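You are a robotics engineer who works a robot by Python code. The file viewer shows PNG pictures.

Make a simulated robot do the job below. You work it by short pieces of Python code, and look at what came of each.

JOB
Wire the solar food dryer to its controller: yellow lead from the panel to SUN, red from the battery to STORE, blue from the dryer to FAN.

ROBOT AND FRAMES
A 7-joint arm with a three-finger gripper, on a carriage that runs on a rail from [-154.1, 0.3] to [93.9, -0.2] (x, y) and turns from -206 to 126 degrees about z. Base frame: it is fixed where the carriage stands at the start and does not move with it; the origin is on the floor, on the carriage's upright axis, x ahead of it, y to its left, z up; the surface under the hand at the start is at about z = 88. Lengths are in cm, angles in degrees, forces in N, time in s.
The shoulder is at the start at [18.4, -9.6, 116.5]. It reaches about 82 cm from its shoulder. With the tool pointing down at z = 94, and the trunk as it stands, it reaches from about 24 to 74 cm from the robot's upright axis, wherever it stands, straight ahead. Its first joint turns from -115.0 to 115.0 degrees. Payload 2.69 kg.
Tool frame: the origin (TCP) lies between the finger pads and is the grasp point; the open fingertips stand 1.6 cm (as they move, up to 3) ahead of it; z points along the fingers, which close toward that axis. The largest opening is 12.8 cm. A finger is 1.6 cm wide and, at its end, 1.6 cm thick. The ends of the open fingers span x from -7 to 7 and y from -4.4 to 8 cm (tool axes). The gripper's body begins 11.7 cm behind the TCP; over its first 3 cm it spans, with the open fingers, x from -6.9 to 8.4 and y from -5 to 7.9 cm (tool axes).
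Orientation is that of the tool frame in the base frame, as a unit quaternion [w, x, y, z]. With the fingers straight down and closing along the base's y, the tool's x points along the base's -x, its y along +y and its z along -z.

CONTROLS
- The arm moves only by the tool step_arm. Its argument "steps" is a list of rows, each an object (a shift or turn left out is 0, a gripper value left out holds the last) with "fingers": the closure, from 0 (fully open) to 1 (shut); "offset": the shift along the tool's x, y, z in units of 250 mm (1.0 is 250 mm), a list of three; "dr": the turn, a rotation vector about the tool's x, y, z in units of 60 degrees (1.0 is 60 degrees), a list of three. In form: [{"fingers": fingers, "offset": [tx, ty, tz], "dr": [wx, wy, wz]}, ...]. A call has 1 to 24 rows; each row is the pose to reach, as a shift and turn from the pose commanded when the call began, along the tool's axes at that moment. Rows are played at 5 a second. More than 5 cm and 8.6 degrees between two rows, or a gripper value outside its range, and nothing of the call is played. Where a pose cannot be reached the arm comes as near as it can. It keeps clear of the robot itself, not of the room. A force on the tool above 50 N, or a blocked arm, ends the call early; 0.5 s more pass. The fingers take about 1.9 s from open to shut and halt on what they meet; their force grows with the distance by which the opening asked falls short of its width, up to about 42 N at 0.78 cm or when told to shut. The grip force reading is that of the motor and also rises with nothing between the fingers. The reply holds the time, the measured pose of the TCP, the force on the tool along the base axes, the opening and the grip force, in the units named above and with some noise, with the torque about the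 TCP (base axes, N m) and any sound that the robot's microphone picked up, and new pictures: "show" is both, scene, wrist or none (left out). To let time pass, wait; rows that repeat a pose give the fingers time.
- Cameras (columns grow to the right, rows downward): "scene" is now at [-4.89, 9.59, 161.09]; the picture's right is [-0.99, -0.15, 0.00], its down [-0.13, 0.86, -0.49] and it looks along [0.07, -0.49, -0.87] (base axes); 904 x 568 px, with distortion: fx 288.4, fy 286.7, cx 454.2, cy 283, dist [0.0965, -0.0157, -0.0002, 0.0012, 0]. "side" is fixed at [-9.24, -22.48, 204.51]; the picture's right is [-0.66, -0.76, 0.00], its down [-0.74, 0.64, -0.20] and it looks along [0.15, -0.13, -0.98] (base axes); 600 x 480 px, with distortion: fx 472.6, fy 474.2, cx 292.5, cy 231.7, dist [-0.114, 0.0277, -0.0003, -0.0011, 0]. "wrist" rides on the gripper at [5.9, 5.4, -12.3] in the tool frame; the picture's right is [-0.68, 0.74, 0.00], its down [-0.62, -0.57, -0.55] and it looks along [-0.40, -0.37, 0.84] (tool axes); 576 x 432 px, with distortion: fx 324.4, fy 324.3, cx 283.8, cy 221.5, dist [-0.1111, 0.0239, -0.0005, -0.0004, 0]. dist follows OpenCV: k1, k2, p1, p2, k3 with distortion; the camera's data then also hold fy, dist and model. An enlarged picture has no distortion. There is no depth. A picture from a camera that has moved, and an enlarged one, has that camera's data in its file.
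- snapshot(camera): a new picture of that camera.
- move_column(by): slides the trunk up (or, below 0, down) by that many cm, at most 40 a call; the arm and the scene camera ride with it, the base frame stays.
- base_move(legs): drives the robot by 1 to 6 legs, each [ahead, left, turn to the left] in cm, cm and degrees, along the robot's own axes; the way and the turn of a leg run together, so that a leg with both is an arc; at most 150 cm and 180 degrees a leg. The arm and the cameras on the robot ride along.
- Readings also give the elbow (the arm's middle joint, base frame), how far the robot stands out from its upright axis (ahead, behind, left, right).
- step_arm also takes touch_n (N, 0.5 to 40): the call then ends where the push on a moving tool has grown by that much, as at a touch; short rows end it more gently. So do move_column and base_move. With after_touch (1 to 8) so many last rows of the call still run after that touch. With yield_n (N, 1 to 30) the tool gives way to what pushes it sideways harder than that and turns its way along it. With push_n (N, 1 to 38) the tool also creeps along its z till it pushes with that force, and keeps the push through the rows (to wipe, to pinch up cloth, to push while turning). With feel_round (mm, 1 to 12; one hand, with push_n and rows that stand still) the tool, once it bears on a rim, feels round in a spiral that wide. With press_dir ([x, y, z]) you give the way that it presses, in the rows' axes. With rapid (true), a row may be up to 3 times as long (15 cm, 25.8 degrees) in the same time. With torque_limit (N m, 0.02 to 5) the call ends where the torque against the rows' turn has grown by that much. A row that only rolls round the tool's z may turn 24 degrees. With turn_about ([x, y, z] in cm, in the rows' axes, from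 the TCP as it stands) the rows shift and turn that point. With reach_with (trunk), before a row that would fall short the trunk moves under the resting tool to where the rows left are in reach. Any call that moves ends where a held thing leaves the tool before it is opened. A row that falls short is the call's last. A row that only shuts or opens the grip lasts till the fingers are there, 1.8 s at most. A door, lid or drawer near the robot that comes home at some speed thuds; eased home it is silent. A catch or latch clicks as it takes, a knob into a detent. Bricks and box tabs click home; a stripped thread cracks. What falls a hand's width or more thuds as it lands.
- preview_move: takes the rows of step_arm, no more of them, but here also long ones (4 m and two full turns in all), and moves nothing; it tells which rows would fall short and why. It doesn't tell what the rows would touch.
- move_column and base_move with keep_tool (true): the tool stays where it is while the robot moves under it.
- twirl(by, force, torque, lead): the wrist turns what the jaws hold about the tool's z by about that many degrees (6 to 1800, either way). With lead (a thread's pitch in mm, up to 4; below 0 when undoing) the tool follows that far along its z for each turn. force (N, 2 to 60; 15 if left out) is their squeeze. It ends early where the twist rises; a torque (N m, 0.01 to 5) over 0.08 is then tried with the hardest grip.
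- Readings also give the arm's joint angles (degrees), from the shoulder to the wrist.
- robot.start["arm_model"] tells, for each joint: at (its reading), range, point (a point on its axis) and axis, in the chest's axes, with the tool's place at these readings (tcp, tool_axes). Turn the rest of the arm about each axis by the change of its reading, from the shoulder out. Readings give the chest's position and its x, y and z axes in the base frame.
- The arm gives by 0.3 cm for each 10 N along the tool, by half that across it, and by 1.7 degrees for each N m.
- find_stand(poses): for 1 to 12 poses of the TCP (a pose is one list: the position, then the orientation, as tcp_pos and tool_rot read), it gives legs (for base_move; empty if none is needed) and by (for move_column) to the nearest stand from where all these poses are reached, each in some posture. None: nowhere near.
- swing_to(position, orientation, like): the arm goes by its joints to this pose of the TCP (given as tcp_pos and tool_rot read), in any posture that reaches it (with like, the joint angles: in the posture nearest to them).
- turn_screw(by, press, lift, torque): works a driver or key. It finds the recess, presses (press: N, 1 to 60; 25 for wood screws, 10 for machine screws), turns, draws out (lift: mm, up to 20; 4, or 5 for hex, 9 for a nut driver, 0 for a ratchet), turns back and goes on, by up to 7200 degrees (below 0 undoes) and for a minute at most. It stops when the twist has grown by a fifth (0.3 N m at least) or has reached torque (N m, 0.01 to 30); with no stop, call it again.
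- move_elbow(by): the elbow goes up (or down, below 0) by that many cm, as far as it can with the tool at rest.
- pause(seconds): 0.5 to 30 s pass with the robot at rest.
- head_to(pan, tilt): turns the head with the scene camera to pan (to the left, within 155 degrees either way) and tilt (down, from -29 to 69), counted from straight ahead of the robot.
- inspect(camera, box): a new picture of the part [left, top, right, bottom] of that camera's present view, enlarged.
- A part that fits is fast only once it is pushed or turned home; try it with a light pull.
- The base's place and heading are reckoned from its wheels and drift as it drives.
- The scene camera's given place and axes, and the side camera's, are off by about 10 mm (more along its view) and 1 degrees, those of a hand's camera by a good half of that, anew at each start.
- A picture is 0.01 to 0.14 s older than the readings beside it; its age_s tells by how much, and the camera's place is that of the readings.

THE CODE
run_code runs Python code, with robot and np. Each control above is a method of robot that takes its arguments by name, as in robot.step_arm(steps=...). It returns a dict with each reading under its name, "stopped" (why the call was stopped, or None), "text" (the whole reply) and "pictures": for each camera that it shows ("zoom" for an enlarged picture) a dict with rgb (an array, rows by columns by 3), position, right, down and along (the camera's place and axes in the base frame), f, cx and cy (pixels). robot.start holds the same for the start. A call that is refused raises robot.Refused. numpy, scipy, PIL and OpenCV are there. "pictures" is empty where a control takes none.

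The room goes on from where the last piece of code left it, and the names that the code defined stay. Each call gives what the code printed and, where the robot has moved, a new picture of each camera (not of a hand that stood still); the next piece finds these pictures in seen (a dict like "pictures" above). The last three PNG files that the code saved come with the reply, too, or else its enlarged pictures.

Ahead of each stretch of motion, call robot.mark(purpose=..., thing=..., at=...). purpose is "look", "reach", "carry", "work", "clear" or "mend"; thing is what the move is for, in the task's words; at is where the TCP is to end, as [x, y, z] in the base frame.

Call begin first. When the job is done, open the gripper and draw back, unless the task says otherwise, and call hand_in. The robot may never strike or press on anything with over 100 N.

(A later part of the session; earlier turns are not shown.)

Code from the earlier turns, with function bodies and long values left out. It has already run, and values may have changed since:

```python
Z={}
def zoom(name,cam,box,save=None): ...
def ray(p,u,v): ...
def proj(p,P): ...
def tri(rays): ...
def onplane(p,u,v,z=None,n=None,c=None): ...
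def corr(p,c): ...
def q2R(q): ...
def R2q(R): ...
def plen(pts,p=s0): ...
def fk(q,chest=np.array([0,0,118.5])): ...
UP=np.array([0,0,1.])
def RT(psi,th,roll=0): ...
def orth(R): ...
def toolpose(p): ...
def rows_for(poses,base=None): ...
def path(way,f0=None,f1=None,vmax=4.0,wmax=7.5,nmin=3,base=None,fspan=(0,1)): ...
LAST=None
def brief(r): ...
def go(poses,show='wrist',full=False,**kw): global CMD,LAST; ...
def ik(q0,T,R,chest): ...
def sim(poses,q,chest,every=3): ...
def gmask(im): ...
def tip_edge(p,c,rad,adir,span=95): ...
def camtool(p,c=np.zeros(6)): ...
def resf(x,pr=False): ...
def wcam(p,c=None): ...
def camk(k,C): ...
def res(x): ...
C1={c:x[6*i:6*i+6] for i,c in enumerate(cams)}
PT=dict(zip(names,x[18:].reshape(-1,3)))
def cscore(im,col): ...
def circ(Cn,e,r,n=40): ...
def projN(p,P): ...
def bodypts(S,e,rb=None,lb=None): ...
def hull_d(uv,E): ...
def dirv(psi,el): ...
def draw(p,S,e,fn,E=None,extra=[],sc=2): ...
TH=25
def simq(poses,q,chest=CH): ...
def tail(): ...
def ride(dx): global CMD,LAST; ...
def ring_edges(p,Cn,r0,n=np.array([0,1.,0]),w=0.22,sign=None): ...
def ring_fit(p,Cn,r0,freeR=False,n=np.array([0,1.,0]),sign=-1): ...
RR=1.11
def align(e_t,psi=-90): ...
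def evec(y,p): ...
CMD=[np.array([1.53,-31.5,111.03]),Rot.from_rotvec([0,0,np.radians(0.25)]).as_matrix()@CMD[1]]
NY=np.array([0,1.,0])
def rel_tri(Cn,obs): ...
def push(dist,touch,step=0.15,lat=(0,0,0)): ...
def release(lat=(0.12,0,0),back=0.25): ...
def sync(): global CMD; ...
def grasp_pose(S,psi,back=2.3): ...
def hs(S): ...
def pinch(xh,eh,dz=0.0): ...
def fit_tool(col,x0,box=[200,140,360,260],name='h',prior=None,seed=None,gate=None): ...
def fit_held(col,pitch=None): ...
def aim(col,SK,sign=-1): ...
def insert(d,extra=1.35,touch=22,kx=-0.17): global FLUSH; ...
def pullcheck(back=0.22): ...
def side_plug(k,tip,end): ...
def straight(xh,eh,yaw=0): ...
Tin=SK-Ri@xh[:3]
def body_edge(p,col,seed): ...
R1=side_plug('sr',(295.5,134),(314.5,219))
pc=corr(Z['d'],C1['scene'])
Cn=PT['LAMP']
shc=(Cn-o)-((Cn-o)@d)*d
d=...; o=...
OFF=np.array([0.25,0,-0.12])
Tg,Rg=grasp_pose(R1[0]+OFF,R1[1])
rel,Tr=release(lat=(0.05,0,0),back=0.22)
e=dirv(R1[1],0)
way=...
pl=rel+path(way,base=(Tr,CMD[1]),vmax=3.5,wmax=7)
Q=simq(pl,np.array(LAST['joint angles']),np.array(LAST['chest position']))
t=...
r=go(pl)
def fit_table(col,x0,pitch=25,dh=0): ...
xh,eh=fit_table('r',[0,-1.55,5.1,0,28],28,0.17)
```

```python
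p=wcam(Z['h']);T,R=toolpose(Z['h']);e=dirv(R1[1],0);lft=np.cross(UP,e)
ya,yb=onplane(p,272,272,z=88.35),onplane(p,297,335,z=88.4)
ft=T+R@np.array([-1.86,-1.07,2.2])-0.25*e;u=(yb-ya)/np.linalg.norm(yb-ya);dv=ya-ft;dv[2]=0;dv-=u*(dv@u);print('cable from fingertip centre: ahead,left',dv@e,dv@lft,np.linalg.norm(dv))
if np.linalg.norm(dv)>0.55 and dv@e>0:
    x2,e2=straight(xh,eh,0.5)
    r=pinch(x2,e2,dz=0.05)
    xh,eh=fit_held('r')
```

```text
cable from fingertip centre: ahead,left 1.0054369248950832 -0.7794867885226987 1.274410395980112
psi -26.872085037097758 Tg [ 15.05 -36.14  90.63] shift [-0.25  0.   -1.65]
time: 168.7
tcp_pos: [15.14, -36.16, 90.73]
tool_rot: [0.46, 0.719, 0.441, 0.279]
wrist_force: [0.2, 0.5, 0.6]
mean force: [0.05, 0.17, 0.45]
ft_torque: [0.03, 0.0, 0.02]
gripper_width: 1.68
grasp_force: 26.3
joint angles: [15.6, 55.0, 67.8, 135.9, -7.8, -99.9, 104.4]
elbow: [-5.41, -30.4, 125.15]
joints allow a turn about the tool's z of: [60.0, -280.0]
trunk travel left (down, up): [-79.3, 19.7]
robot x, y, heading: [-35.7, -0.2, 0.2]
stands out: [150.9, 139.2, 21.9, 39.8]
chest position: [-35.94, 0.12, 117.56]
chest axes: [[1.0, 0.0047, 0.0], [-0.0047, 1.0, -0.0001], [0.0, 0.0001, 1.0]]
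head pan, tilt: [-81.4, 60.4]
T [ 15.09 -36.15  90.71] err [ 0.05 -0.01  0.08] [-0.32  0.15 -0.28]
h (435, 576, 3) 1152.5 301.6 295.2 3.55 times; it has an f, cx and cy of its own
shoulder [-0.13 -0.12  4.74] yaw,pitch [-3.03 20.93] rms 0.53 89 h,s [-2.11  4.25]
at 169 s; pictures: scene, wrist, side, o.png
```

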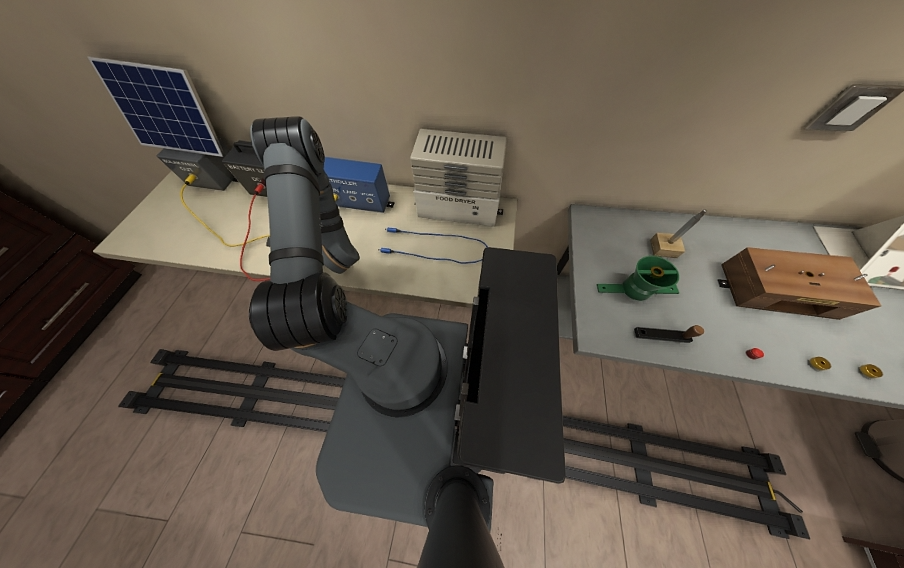

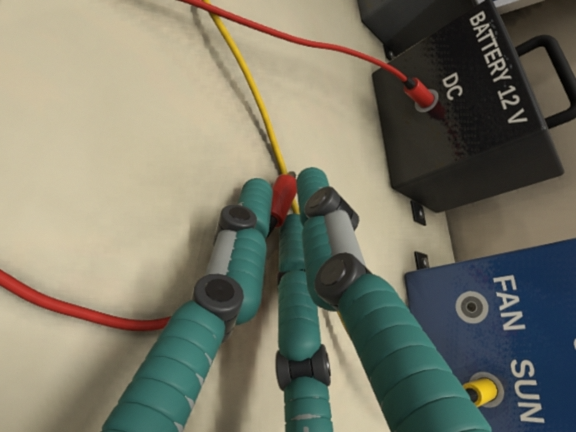

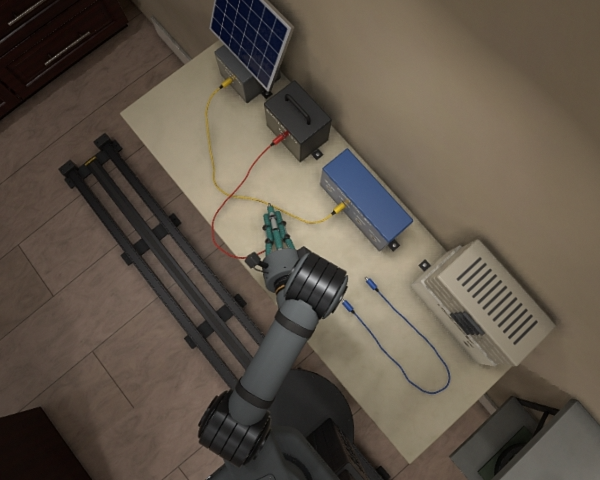

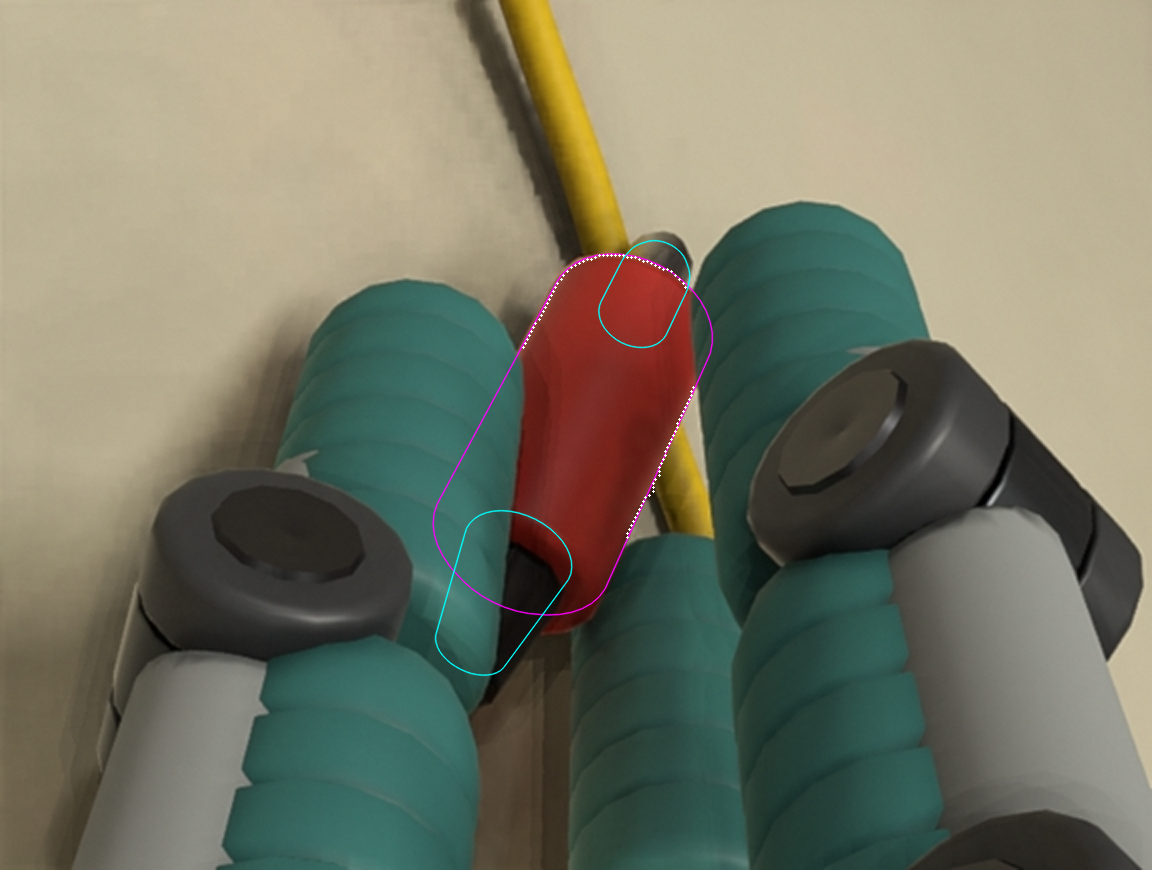

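```python
xh,eh=fit_held('r',27)
SK=np.array([-4.3,-51.45,93.08]);Ri=align(eh);Tin=SK-Ri@xh[:3];print(Tin)
DX=-18.5;sh=np.array([-DX,0,0])
way=[(CMD[0]+np.array([0,0.3,3.5]),CMD[1]),(np.array([15.5,-37.5,98]),RT(-45,TH)),(np.array([Tin[0]-DX,-41,99.5]),Ri)]
pl=path(way,vmax=3.2,wmax=6.5);print(len(pl))
Q=simq(pl,np.array(LAST['joint angles']),np.array(LAST['chest position']));print(Q.round()[::3])
t=robot.preview_move(steps=rows_for(pl+[(Tin+sh+NY*2.9,Ri,None),(Tin+sh-NY*1.6,Ri,None)]))['text'];print(t)
if t.startswith('every'):
    robot.mark(purpose='carry',thing='red lead to STORE',at=[float(a) for a in Tin])
    r=go(pl)
    r=ride(DX);sync()
    xh,eh=fit_held('r')
    zoom('w3','wrist',[200,40,400,200])
```

```text
h (435, 576, 3) 1152.5 301.6 295.2 3.55 times; it has an f, cx and cy of its own
shoulder [-0.03  0.01  4.52] yaw,pitch [-0.71 26.93] rms 0.67 89 h,s [-1.9  4.1]
[ -4.31 -47.42  95.12]
13
[[ 16.  55.  65. 138.  -9. -99. 105.   0.]
 [  6.  57.  52. 144.   7. -96. 112.   0.]
 [ -4.  53.  48. 139.  32. -84. 115.   0.]
 [ -8.  46.  47. 127.  60. -69. 105.   0.]
 [ -8.  41.  49. 115.  82. -65.  92.   0.]]
every row is in reach
{'stopped': None, 'time': 176.7, 'tcp_pos': [14.12, -41.02, 99.35], 'wrist_force': [0.1, 0.4, -0.1], 'ft_torque': [0.03, -0.02, 0.02], 'gripper_width': 1.68, 'grasp_force': 25.4, 'joint angles': [-15.4, 50.9, 50.7, 110.7, 81.0, -62.6, 88.0], 'elbow': [5.4, -9.85, 133.29]}
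T [ 14.14 -41.05  99.39] err [-0.04 -0.05 -0.11] [-0.05  0.29 -0.06]
time: 184.1
tcp_pos: [-4.36, -41.02, 99.43]
tool_rot: [0.523, 0.852, 0.005, 0.003]
wrist_force: [0.3, 0.1, 0.6]
ft_torque: [0.01, 0.04, 0.0]
gripper_width: 1.68
grasp_force: 25.5
joint angles: [-15.4, 51.0, 50.7, 110.6, 80.9, -62.6, 88.1]
elbow: [-13.89, -9.85, 132.98]
trunk travel left (down, up): [-79.3, 19.7]
robot x, y, heading: [-54.57, 0.23, 0.4]
stands out: [169.5, 120.6, 21.9, 45.0]
chest position: [-54.54, 0.03, 117.65]
chest axes: [[1.0, 0.0047, 0.0002], [-0.0047, 1.0, 0.0], [-0.0002, 0.0, 1.0]]
head pan, tilt: [-81.4, 60.4]
CMD [ -4.41 -41.09  99.61]
h (435, 576, 3) 1152.5 301.6 295.2 3.55 times; it has an f, cx and cy of its own
shoulder [-0.03  0.    4.55] yaw,pitch [-0.66 27.37] rms 0.66 92 h,s [-1.92  4.13]
w3 (435, 576, 3) 834.8 243.1 490.4 2.57 times; it has an f, cx and cy of its own
at 186 s; pictures: scene, wrist, side, o.png, w3.png
```

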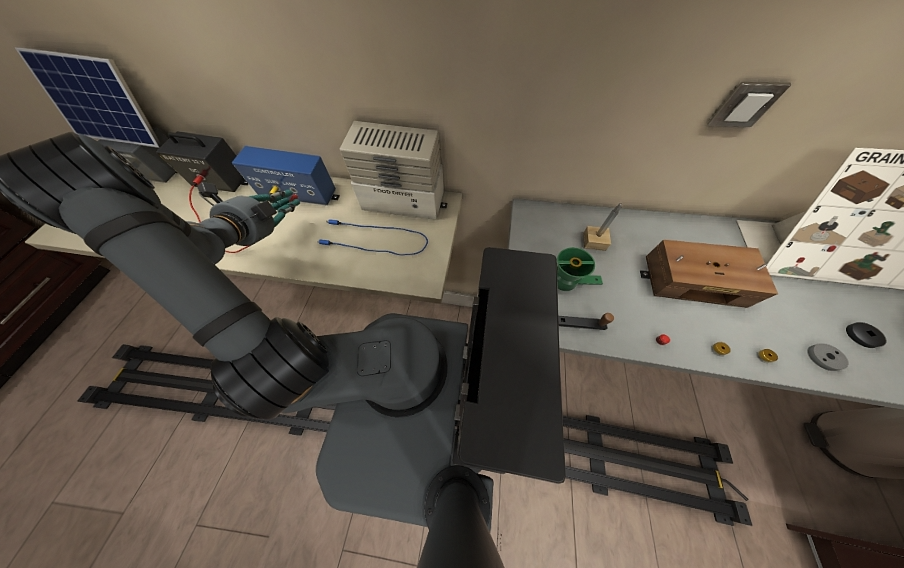

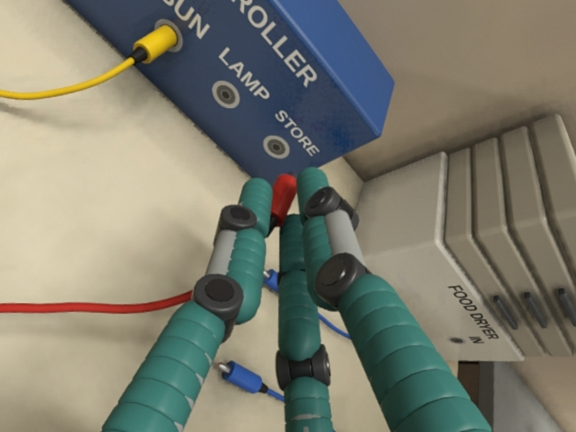

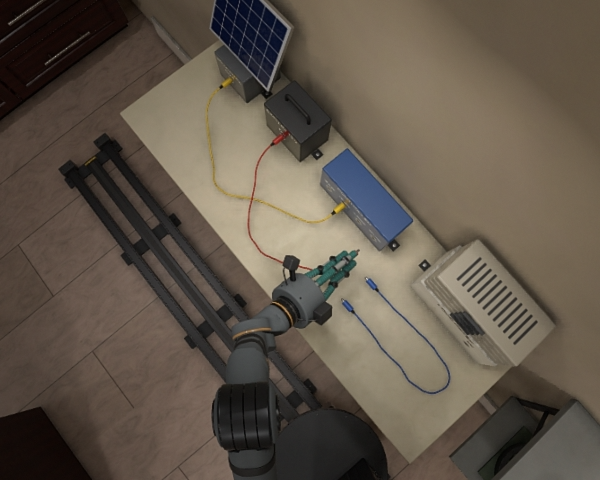

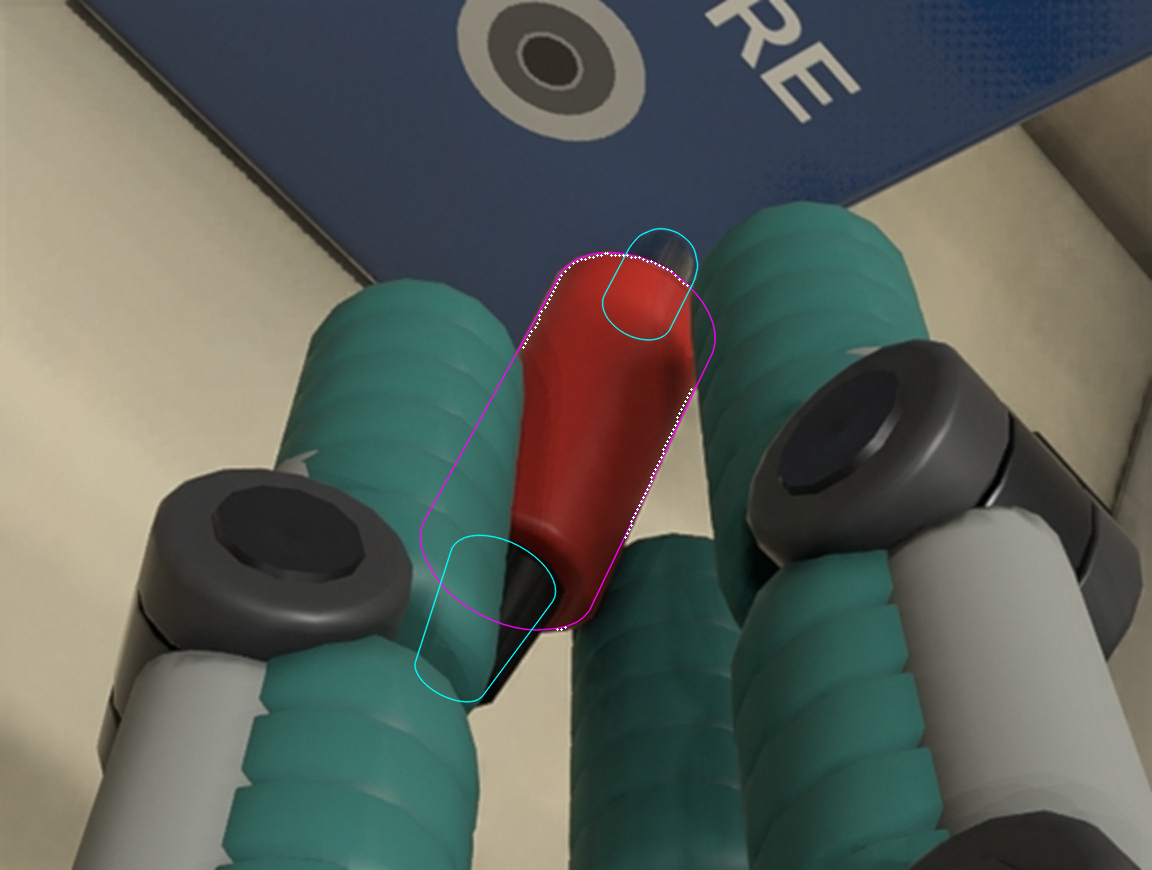

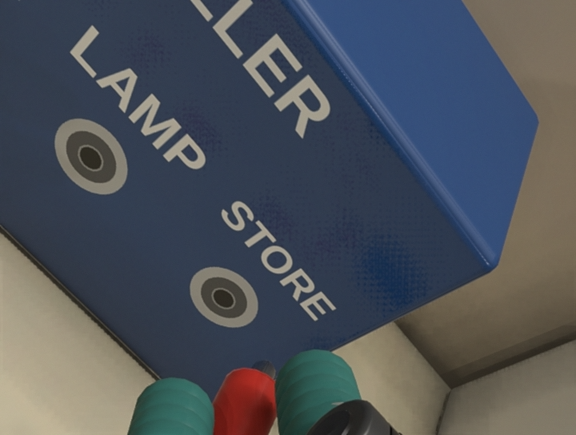

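```python
zoom('w5s','wrist',[252,122,302,172],'tmp');p=wcam(Z['w5s']);Cn,_,sd,E=ring_fit(p,onplane(wcam(Z['w3']),224,297,z=93.05),RR);print(Cn,sd,len(E))
SK=Cn+(CMD[0]-toolpose(Z['w5s'])[0]);Ri=align(eh);Tin=SK-Ri@xh[:3];print(SK,Tin)
pl=path([(Tin+NY*2.9,Ri)],vmax=2.0)
r=go(pl)
xh,eh,Cn,tipw=aim('r',SK)
zoom('s4','side',[335,205,415,270])
```

```text
w5s (435, 576, 3) 2769.5 346.7 859.2 8.54 times; it has an f, cx and cy of its own
[ -4.31 -51.27  93.04] 0.005076089683989855 72
[ -4.24 -51.32  92.98] [ -4.25 -47.27  95.07]
{'stopped': None, 'time': 191.4, 'tcp_pos': [-4.23, -44.5, 95.02], 'wrist_force': [0.5, -0.1, 0.2], 'ft_torque': [0.02, -0.01, 0.03], 'gripper_width': 1.68, 'grasp_force': 24.9, 'joint angles': [-11.4, 50.3, 59.4, 103.7, 76.3, -61.9, 90.6], 'elbow': [-12.58, -13.38, 129.14]}
T [ -4.29 -44.37  95.1 ] err [-0.04 -0.    0.03] [ 0.1  -0.13 -0.13]
h (435, 576, 3) 1152.5 301.6 295.2 3.55 times; it has an f, cx and cy of its own
shoulder [-0.04  0.    4.54] yaw,pitch [-0.72 27.39] rms 0.63 91 h,s [-1.92  4.12]
w4s (435, 576, 3) 1732.6 172.6 549.9 5.34 times; it has an f, cx and cy of its own
socket [ -4.3  -51.23  93.06] sd 0.0051 64 axis [ -0.2 -57.3  -0.1] socket-tip [-0.02 -1.95  0.04]
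s4 (479, 600, 3) 3461.3 -308.7 196.4 7.32 times; it has an f, cx and cy of its own
at 195 s; pictures: scene, wrist, side, o.png, tmp.png, s4.png
```

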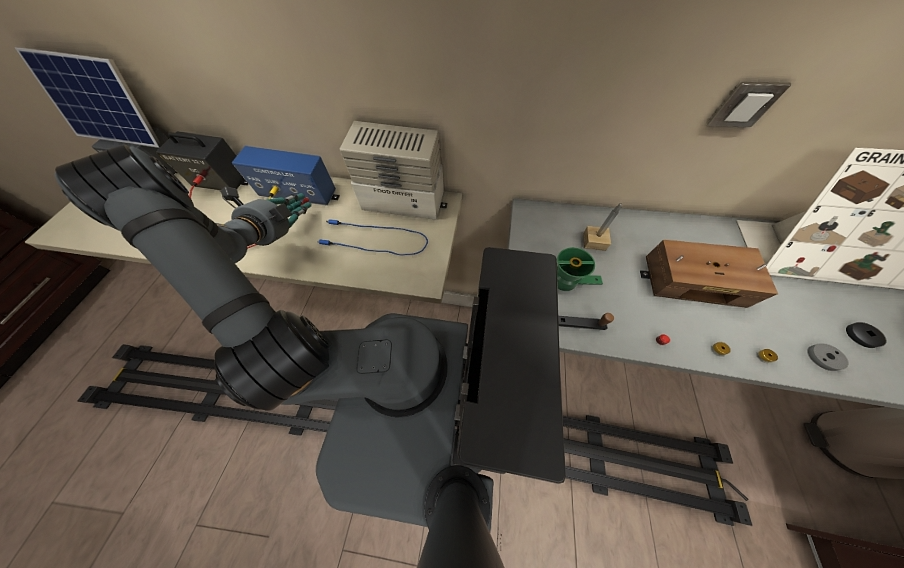

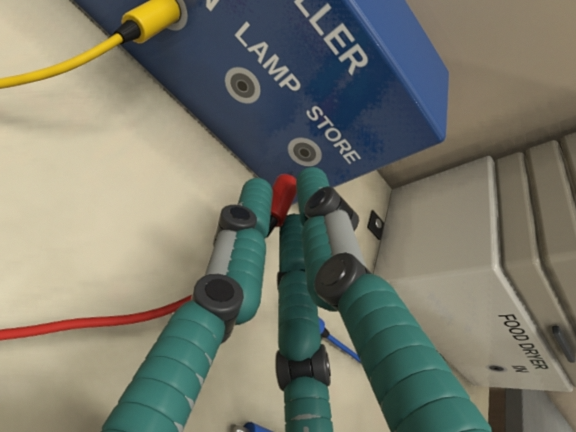

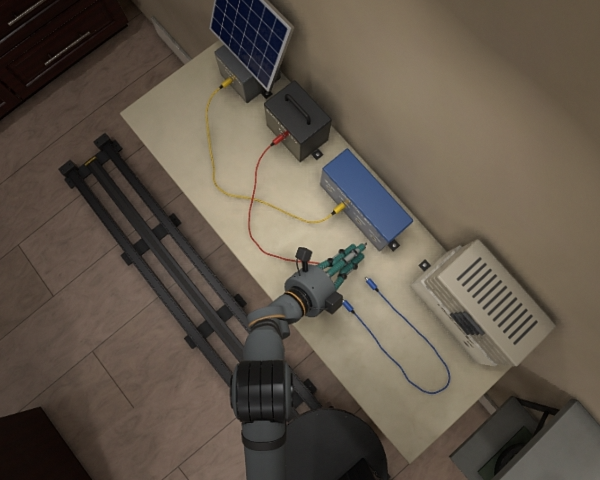

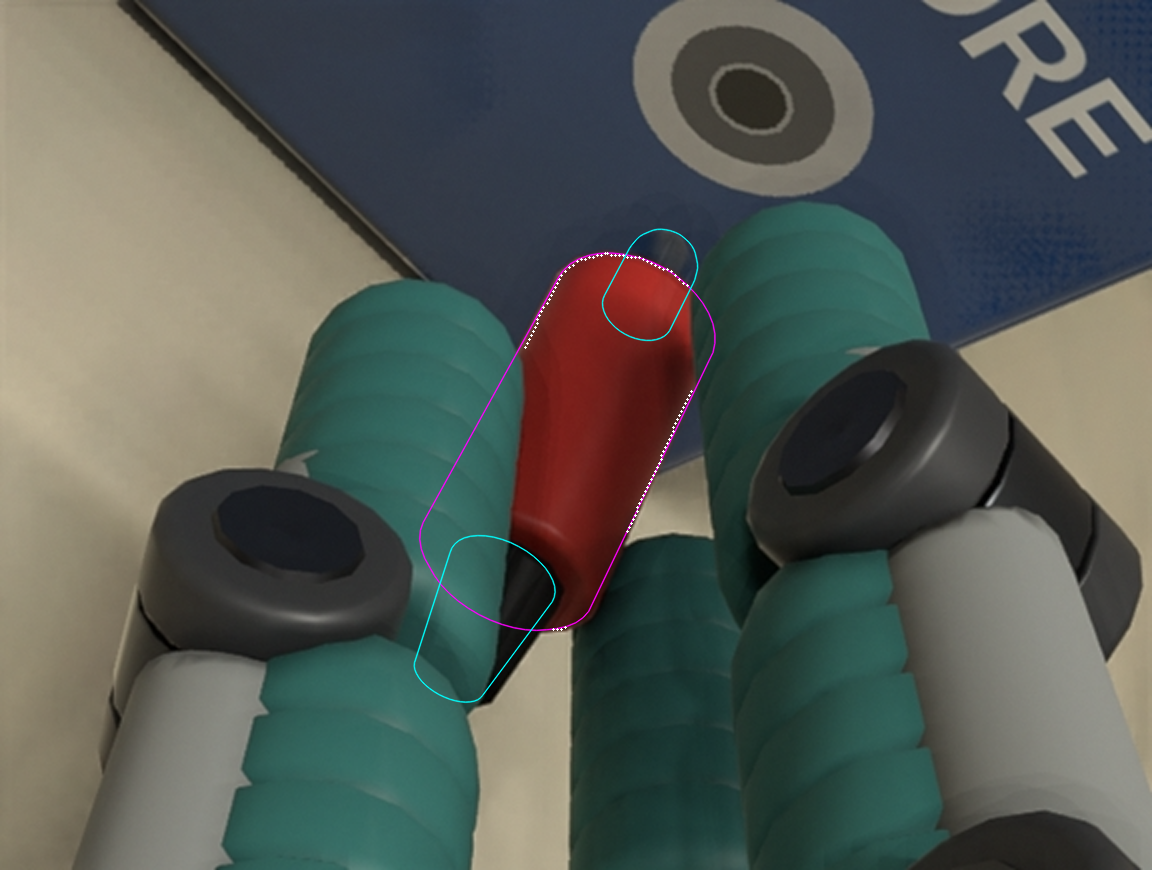

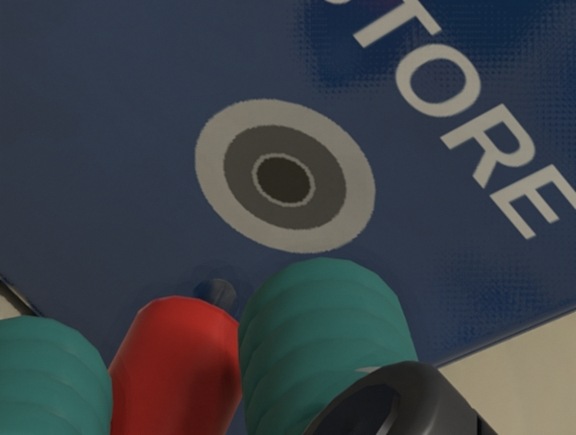

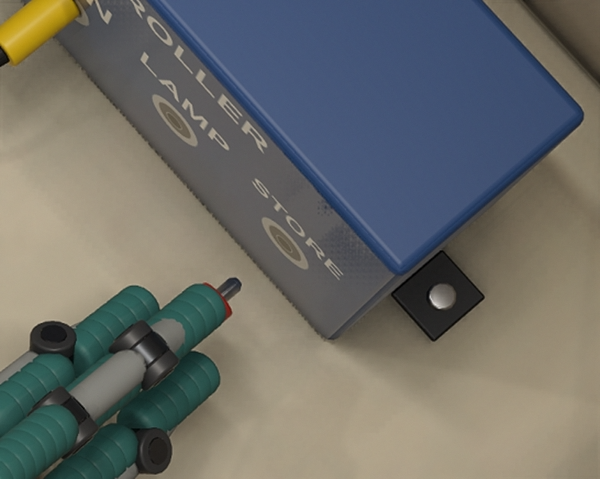

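```python
robot.mark(purpose='work',thing='red plug into STORE',at=[float(a) for a in Tin])
r=insert(np.array([-0.02,-1.96,0.02]),extra=1.25)
if 'snap' in r['text']:
    robot.mark(purpose='work',thing='red plug in STORE, light pull',at=[float(a) for a in FLUSH])
    r=pullcheck()
zoom('s4','side',[335,205,415,270]);zoom('w4s','wrist',[240,140,340,240]);zoom('d','scene',[300,195,440,275])
```

```text
from [ -4.25 -44.37  95.07] flush at [ -4.27 -47.21  95.09]
time: 199.0
tcp_pos: [-4.26, -47.33, 95.16]
tool_rot: [0.512, 0.859, 0.008, 0.006]
wrist_force: [-0.4, 15.1, 0.6]
ft_torque: [0.29, 0.01, -0.01]
gripper_width: 1.68
grasp_force: 25.2
joint angles: [-7.3, 49.2, 59.9, 100.5, 73.6, -58.1, 86.7]
elbow: [-13.27, -15.37, 128.98]
joints allow a turn about the tool's z of: [170.0, -270.0]
trunk travel left (down, up): [-79.3, 19.7]
robot x, y, heading: [-54.58, 0.23, 0.4]
stands out: [169.5, 120.6, 21.9, 51.4]
chest position: [-54.7, 0.37, 117.72]
chest axes: [[1.0, 0.0049, 0.0002], [-0.0049, 1.0, -0.002], [-0.0002, 0.002, 1.0]]
head pan, tilt: [-81.4, 60.4]
heard: snap
T [ -4.37 -47.41  95.13] err [0.13 0.88 0.04] [0.76 0.01 0.39]
time: 200.4
tcp_pos: [-4.14, -47.35, 95.03]
tool_rot: [0.521, 0.854, 0.003, 0.003]
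wrist_force: [0.0, -3.9, -0.4]
mean force: [0.14, -3.69, 0.1]
ft_torque: [-0.02, 0.0, 0.02]
gripper_width: 1.68
grasp_force: 25.3
joint angles: [-8.1, 49.4, 60.5, 100.0, 74.8, -59.8, 87.6]
elbow: [-13.0, -15.11, 128.63]
joints allow a turn about the tool's z of: [170.0, -270.0]
trunk travel left (down, up): [-79.3, 19.7]
robot x, y, heading: [-54.58, 0.23, 0.4]
stands out: [169.5, 120.6, 21.8, 51.3]
chest position: [-54.6, 0.01, 117.62]
chest axes: [[1.0, 0.0045, 0.0], [-0.0045, 1.0, 0.0005], [0.0, -0.0005, 1.0]]
head pan, tilt: [-81.4, 60.4]
T [ -4.4  -47.37  94.99] err [-0.16 -0.37 -0.1 ] [-0.09 -0.09 -0.35]
s4 (479, 600, 3) 3461.3 -308.7 196.4 7.32 times; it has an f, cx and cy of its own
w4s (435, 576, 3) 1398.8 260.9 354.9 4.31 times; it has an f, cx and cy of its own
d (571, 904, 3) 1909.1 997.5 601.5 6.62 times; it has an f, cx and cy of its own
at 201 s; pictures: scene, wrist, side, s4.png, w4s.png, d.png
```

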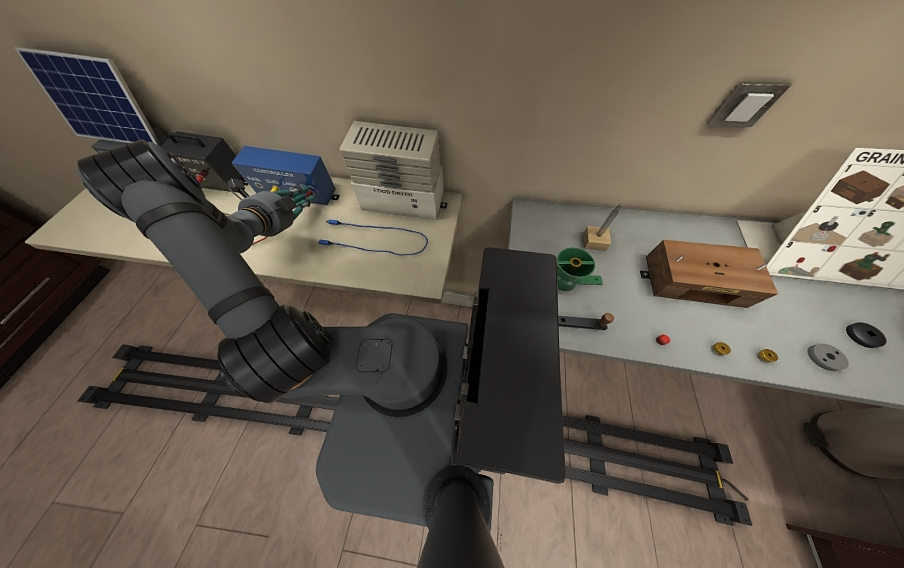

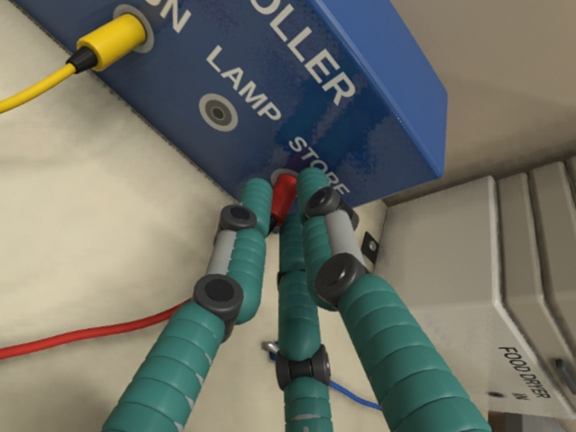

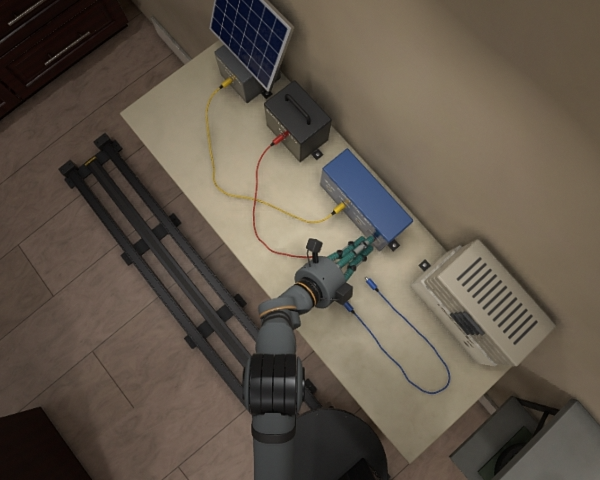

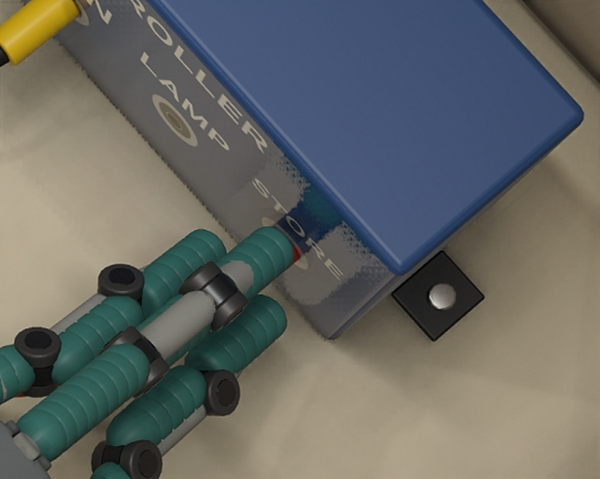

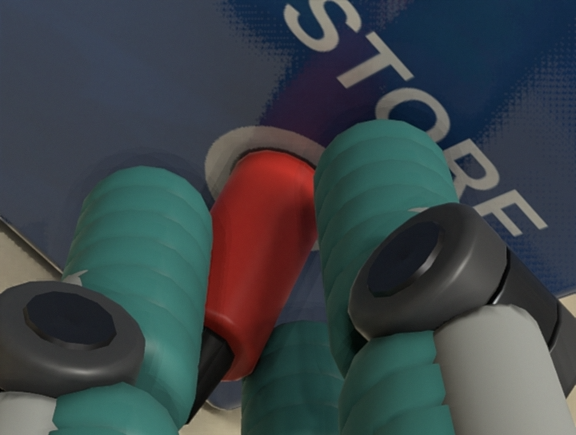

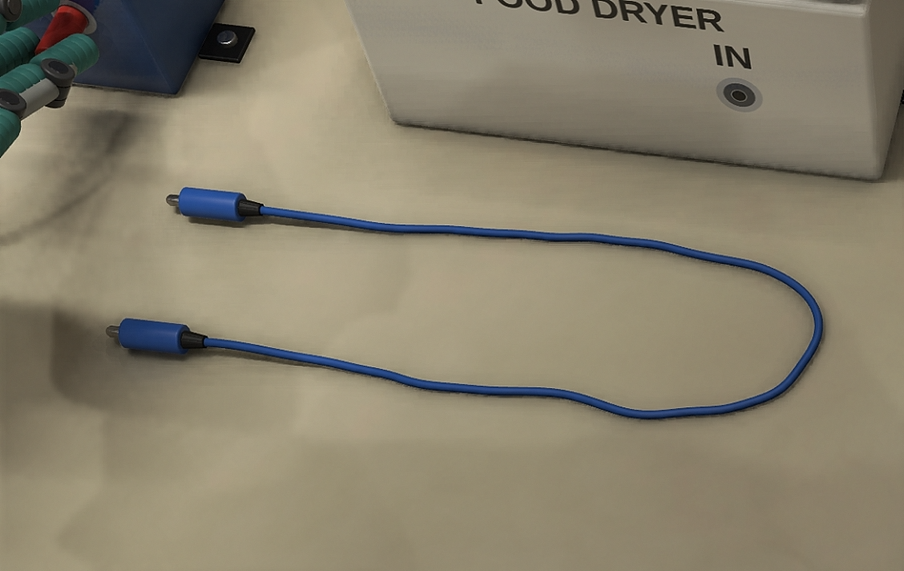

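```python
B2=side_plug('sd',(39,166),(71,201))
pc=corr(Z['d'],C1['scene']);o,d=ray(pc,738.5,95);Cn=PT['IN'];shc=(Cn-o)-((Cn-o)@d)*d;pc['position']=pc['position']+shc;print(shc)
a,b=onplane(pc,106,331,z=88.9),onplane(pc,206,342,z=88.9);print(a,b,np.degrees(np.arctan2(*(a-b)[1::-1])))
OFF=np.array([0.3,0.1,-0.15])
Tg,Rg=grasp_pose(B2[0]+OFF,B2[1]);print(Tg)
rel,Tr=release(lat=(0.0,0,0),back=0.3)
way=[(Tr+np.array([0,2.5,2.5]),CMD[1]),(Tr+np.array([-0.5,5,5]),RT(-76,TH)),(np.array([-8,-39.5,99.5]),RT(-30,TH)),(Tg+UP*5.5+[1,0,0],RT(B2[1]-3,TH)),(Tg+UP*1.7,Rg)]
pl=rel+path(way,base=(Tr,CMD[1]),vmax=3.5,wmax=7);print(len(pl))
q=sim(pl,np.array(LAST['joint angles']),np.array(LAST['chest position']),2)
t=robot.preview_move(steps=rows_for(pl+[(Tg,Rg,None),(np.array([2,-36,102]),RT(-35,TH),None),(np.array([11.9,-49,95]),RT(-90,TH),None)]))['text'];print(t)
```

```text
[-10.62 -36.51  88.9 ] [-15.43 -36.67  88.9 ] 1.8666559940902527 4.812392363931867
[-0.15 -0.14  0.08]
[-10.54 -36.58  88.9 ] [-15.33 -36.7   88.9 ] 1.4748035141837454
[-15.15 -36.57  90.58]
19
0 [ -8.  49.  60. 100.  75. -60.  87.] err 0.0 sh [-33.   2. 118.] el [-13. -15. 129.] wr [ -5. -22. 108.]
2 [ -9.  50.  59. 102.  76. -60.  87.] err 0.0 sh [-33.   3. 118.] el [-13. -14. 130.] wr [ -5. -22. 109.]
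4 [-14.  55.  50. 114.  64. -62.  94.] err 0.0 sh [-33.   4. 118.] el [-15. -12. 133.] wr [ -8. -18. 112.]
6 [-15.  64.  47. 127.  40. -70. 107.] err 0.0 sh [-33.   4. 118.] el [-18. -14. 135.] wr [-14. -18. 112.]
8 [-10.  70.  46. 136.  17. -78. 112.] err 0.0 sh [-33.   3. 118.] el [-22. -17. 135.] wr [-20. -20. 112.]
10 [  0.  73.  46. 140.  -7. -82. 111.] err 0.0 sh [-33.  -0. 118.] el [-26. -22. 135.] wr [-26. -23. 112.]
12 [ 12.  72.  47. 140. -31. -81. 108.] err 0.0 sh [-33.  -3. 118.] el [-31. -26. 135.] wr [-31. -27. 111.]
14 [ 24.  70.  49. 137. -54. -78. 105.] err 0.0 sh [-34.  -6. 118.] el [-36. -30. 134.] wr [-36. -31. 110.]
16 [ 34.  64.  55. 129. -74. -76. 108.] err 0.0 sh [-36.  -9. 118.] el [-39. -34. 131.] wr [-40. -36. 108.]
18 [ 36.  63.  63. 123. -77. -76. 105.] err 0.0 sh [-36.  -9. 118.] el [-40. -36. 128.] wr [-41. -37. 104.]
every row is in reach
at 204 s; pictures: scene, wrist, side
```

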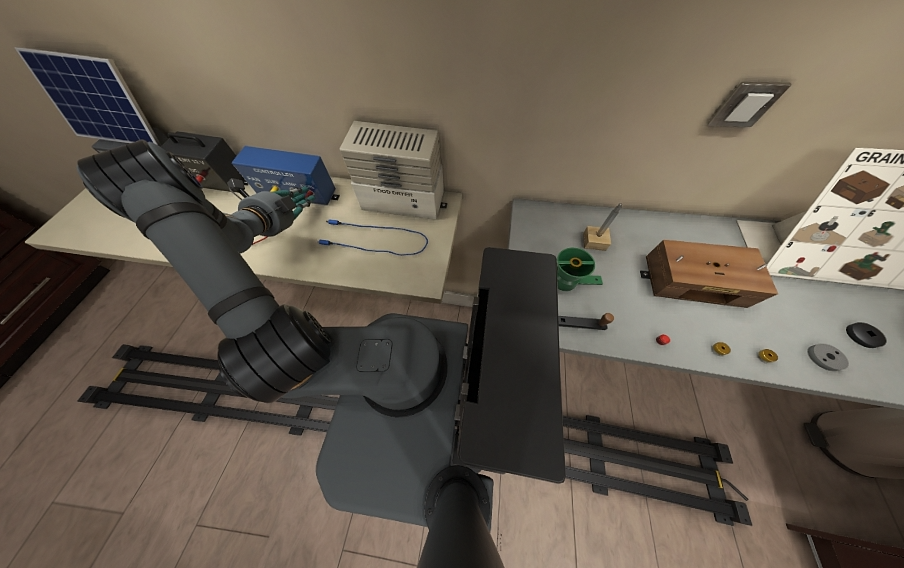

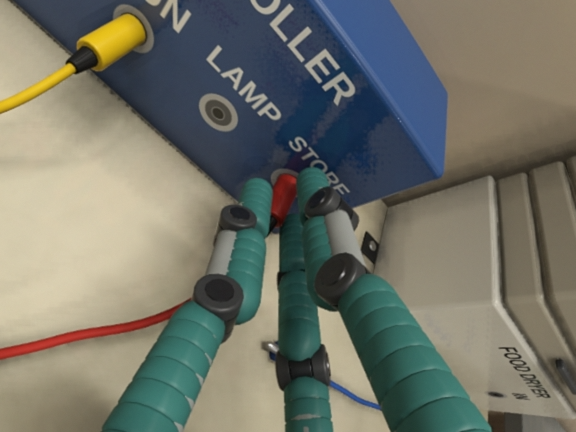

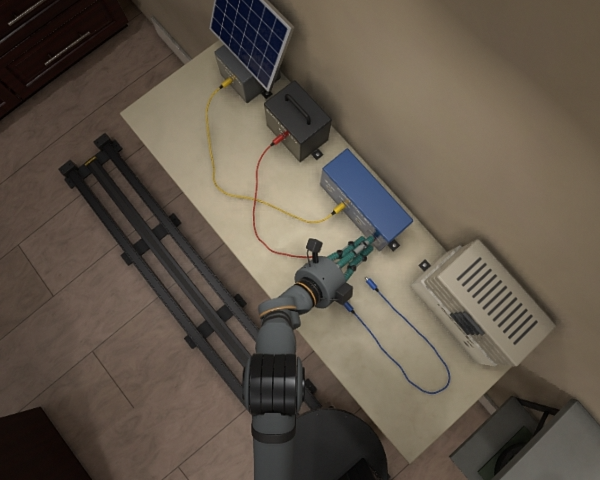

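```python
robot.mark(purpose='clear',thing='red plug in STORE',at=[float(a) for a in pl[5][0]])
robot.mark(purpose='reach',thing='blue lead, outer plug',at=[float(a) for a in Tg])
r=go(pl)
xh,eh=fit_table('b',[0,-1.65,5.1,0,25])
```

```text
{'stopped': None, 'time': 207.9, 'tcp_pos': [-15.13, -36.56, 92.09], 'wrist_force': [0.2, -0.9, -0.5], 'ft_torque': [0.01, 0.01, 0.0], 'gripper_width': 2.66, 'grasp_force': 0.0, 'joint angles': [33.6, 66.6, 63.1, 120.3, -78.8, -76.1, 107.6], 'elbow': [-40.14, -35.47, 127.66]}
T [-15.2  -36.57  92.26] err [-0.05  0.   -0.02] [-0.16 -0.25  0.06]
h (435, 576, 3) 1152.5 301.6 295.2 3.55 times; it has an f, cx and cy of its own
shoulder [-0.17 -1.62  5.18] yaw,pitch [-0.41 25.24] rms 0.43 109 h,s [-3.66  4.01]
at 208 s; pictures: scene, wrist, side, o.png
```

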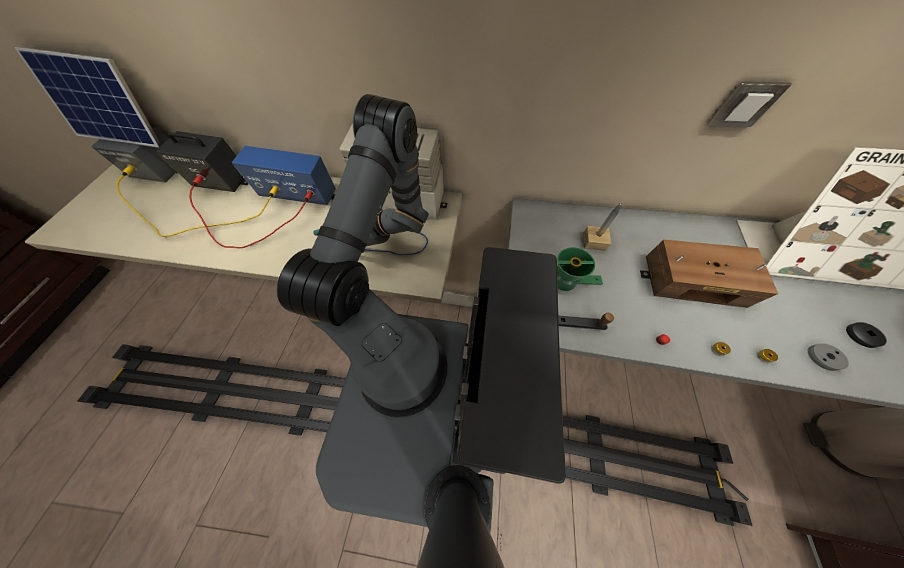

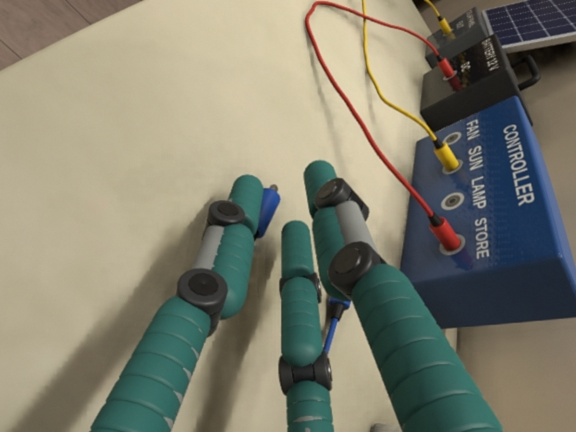

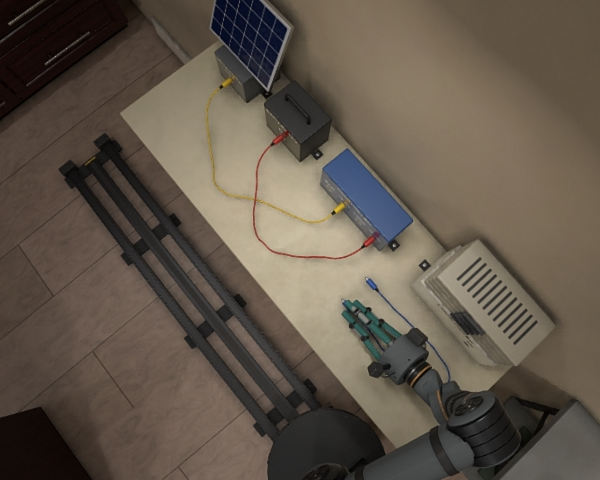

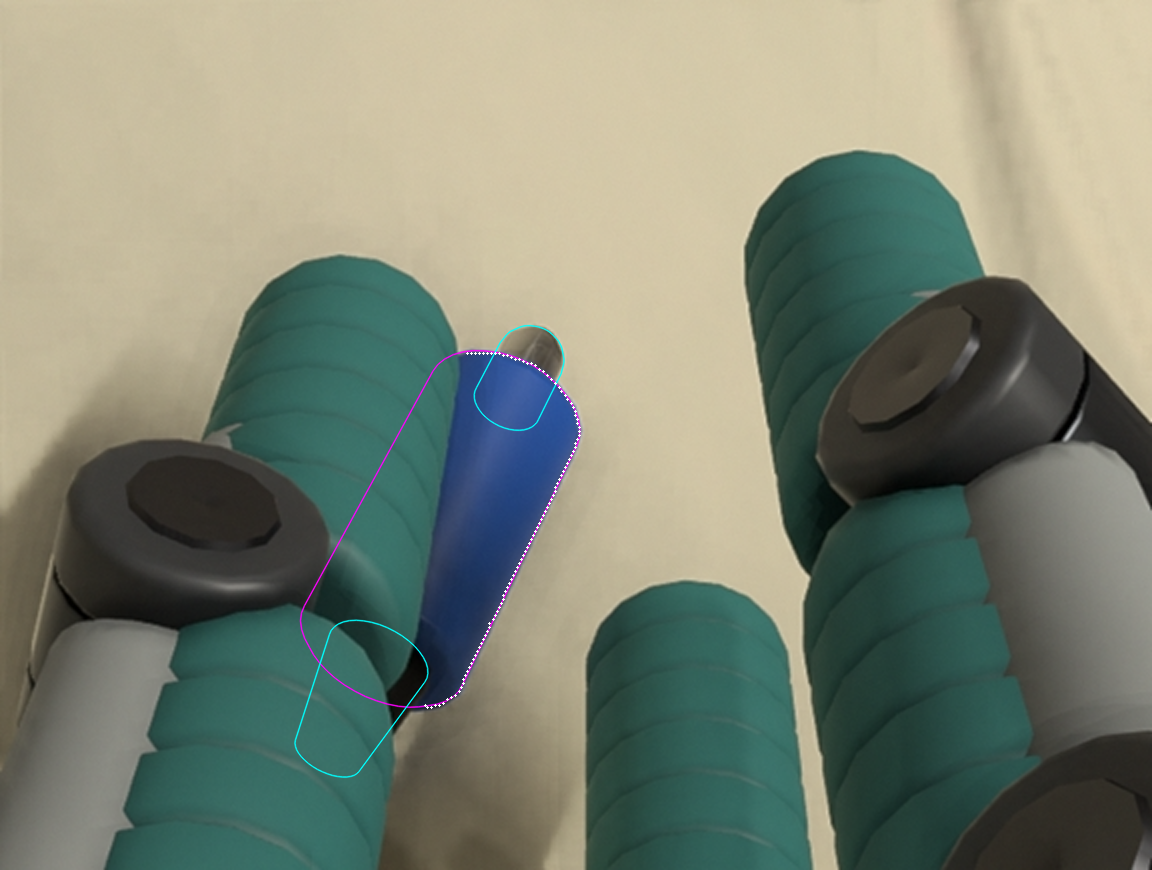

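```python
r=pinch(*straight(xh,eh,-0.6),dz=0.03)
xh,eh=fit_held('b',25)
SK=np.array([11.92,-51.25,93.07]);Ri=align(eh);Tin=SK-Ri@xh[:3];print(Tin)
way=[(CMD[0]+np.array([1,0,3.5]),CMD[1]),(np.array([-4,-36,100]),RT(-15,TH)),(np.array([8,-37.5,100.5]),RT(-55,TH)),(np.array([11.9,-41.5,97.5]),RT(-85,TH)),(Tin+NY*2.9,Ri)]
pl=path(way,vmax=3.2,wmax=6.5);print(len(pl))
Q=simq(pl,np.array(LAST['joint angles']),np.array(LAST['chest position']));print(Q.round()[::3])
t=robot.preview_move(steps=rows_for(pl+[(Tin-NY*1.6,Ri,None)]))['text'];print(t)
```

```text
psi 1.266655994090251 Tg [-15.22 -36.7   90.61] shift [-0.07 -0.13 -1.67]
time: 214.6
tcp_pos: [-15.22, -36.75, 90.66]
tool_rot: [0.377, 0.587, 0.603, 0.386]
wrist_force: [0.1, -0.2, 3.7]
mean force: [0.53, 0.06, 3.39]
ft_torque: [0.06, -0.05, -0.01]
gripper_width: 1.69
grasp_force: 25.7
joint angles: [34.0, 66.5, 66.5, 118.5, -77.9, -76.1, 105.9]
elbow: [-40.6, -35.79, 126.01]
joints allow a turn about the tool's z of: [80.0, -330.0]
trunk travel left (down, up): [-79.3, 19.7]
robot x, y, heading: [-54.58, 0.23, 0.4]
stands out: [169.5, 120.6, 21.9, 44.5]
chest position: [-54.62, 0.06, 117.55]
chest axes: [[1.0, 0.0047, 0.0002], [-0.0047, 1.0, -0.0002], [-0.0002, 0.0002, 1.0]]
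head pan, tilt: [-81.4, 60.4]
T [-15.3  -36.72  90.61] err [-0.08 -0.02  0.  ] [-0.16 -0.43  0.2 ]
h (435, 576, 3) 1152.5 301.6 295.2 3.55 times; it has an f, cx and cy of its own
shoulder [-0.09 -0.13  4.64] yaw,pitch [-1.85 24.85] rms 0.56 88 h,s [-2.08  4.15]
[ 11.87 -47.09  95.14]
19
[[ 33.  66.  64. 120. -78. -76. 107.   0.]
 [ 23.  69.  50. 131. -62. -77. 110.   0.]
 [  4.  69.  45. 134. -30. -76. 112.   0.]
 [-12.  63.  46. 126.   7. -67. 110.   0.]
 [-17.  51.  51. 108.  46. -55.  93.   0.]
 [-10.  34.  64.  80.  92. -58.  66.   0.]
 [ -1.  24.  77.  57. 110. -65.  55.   0.]]
every row is in reach
at 217 s; pictures: scene, wrist, side, o.png
```

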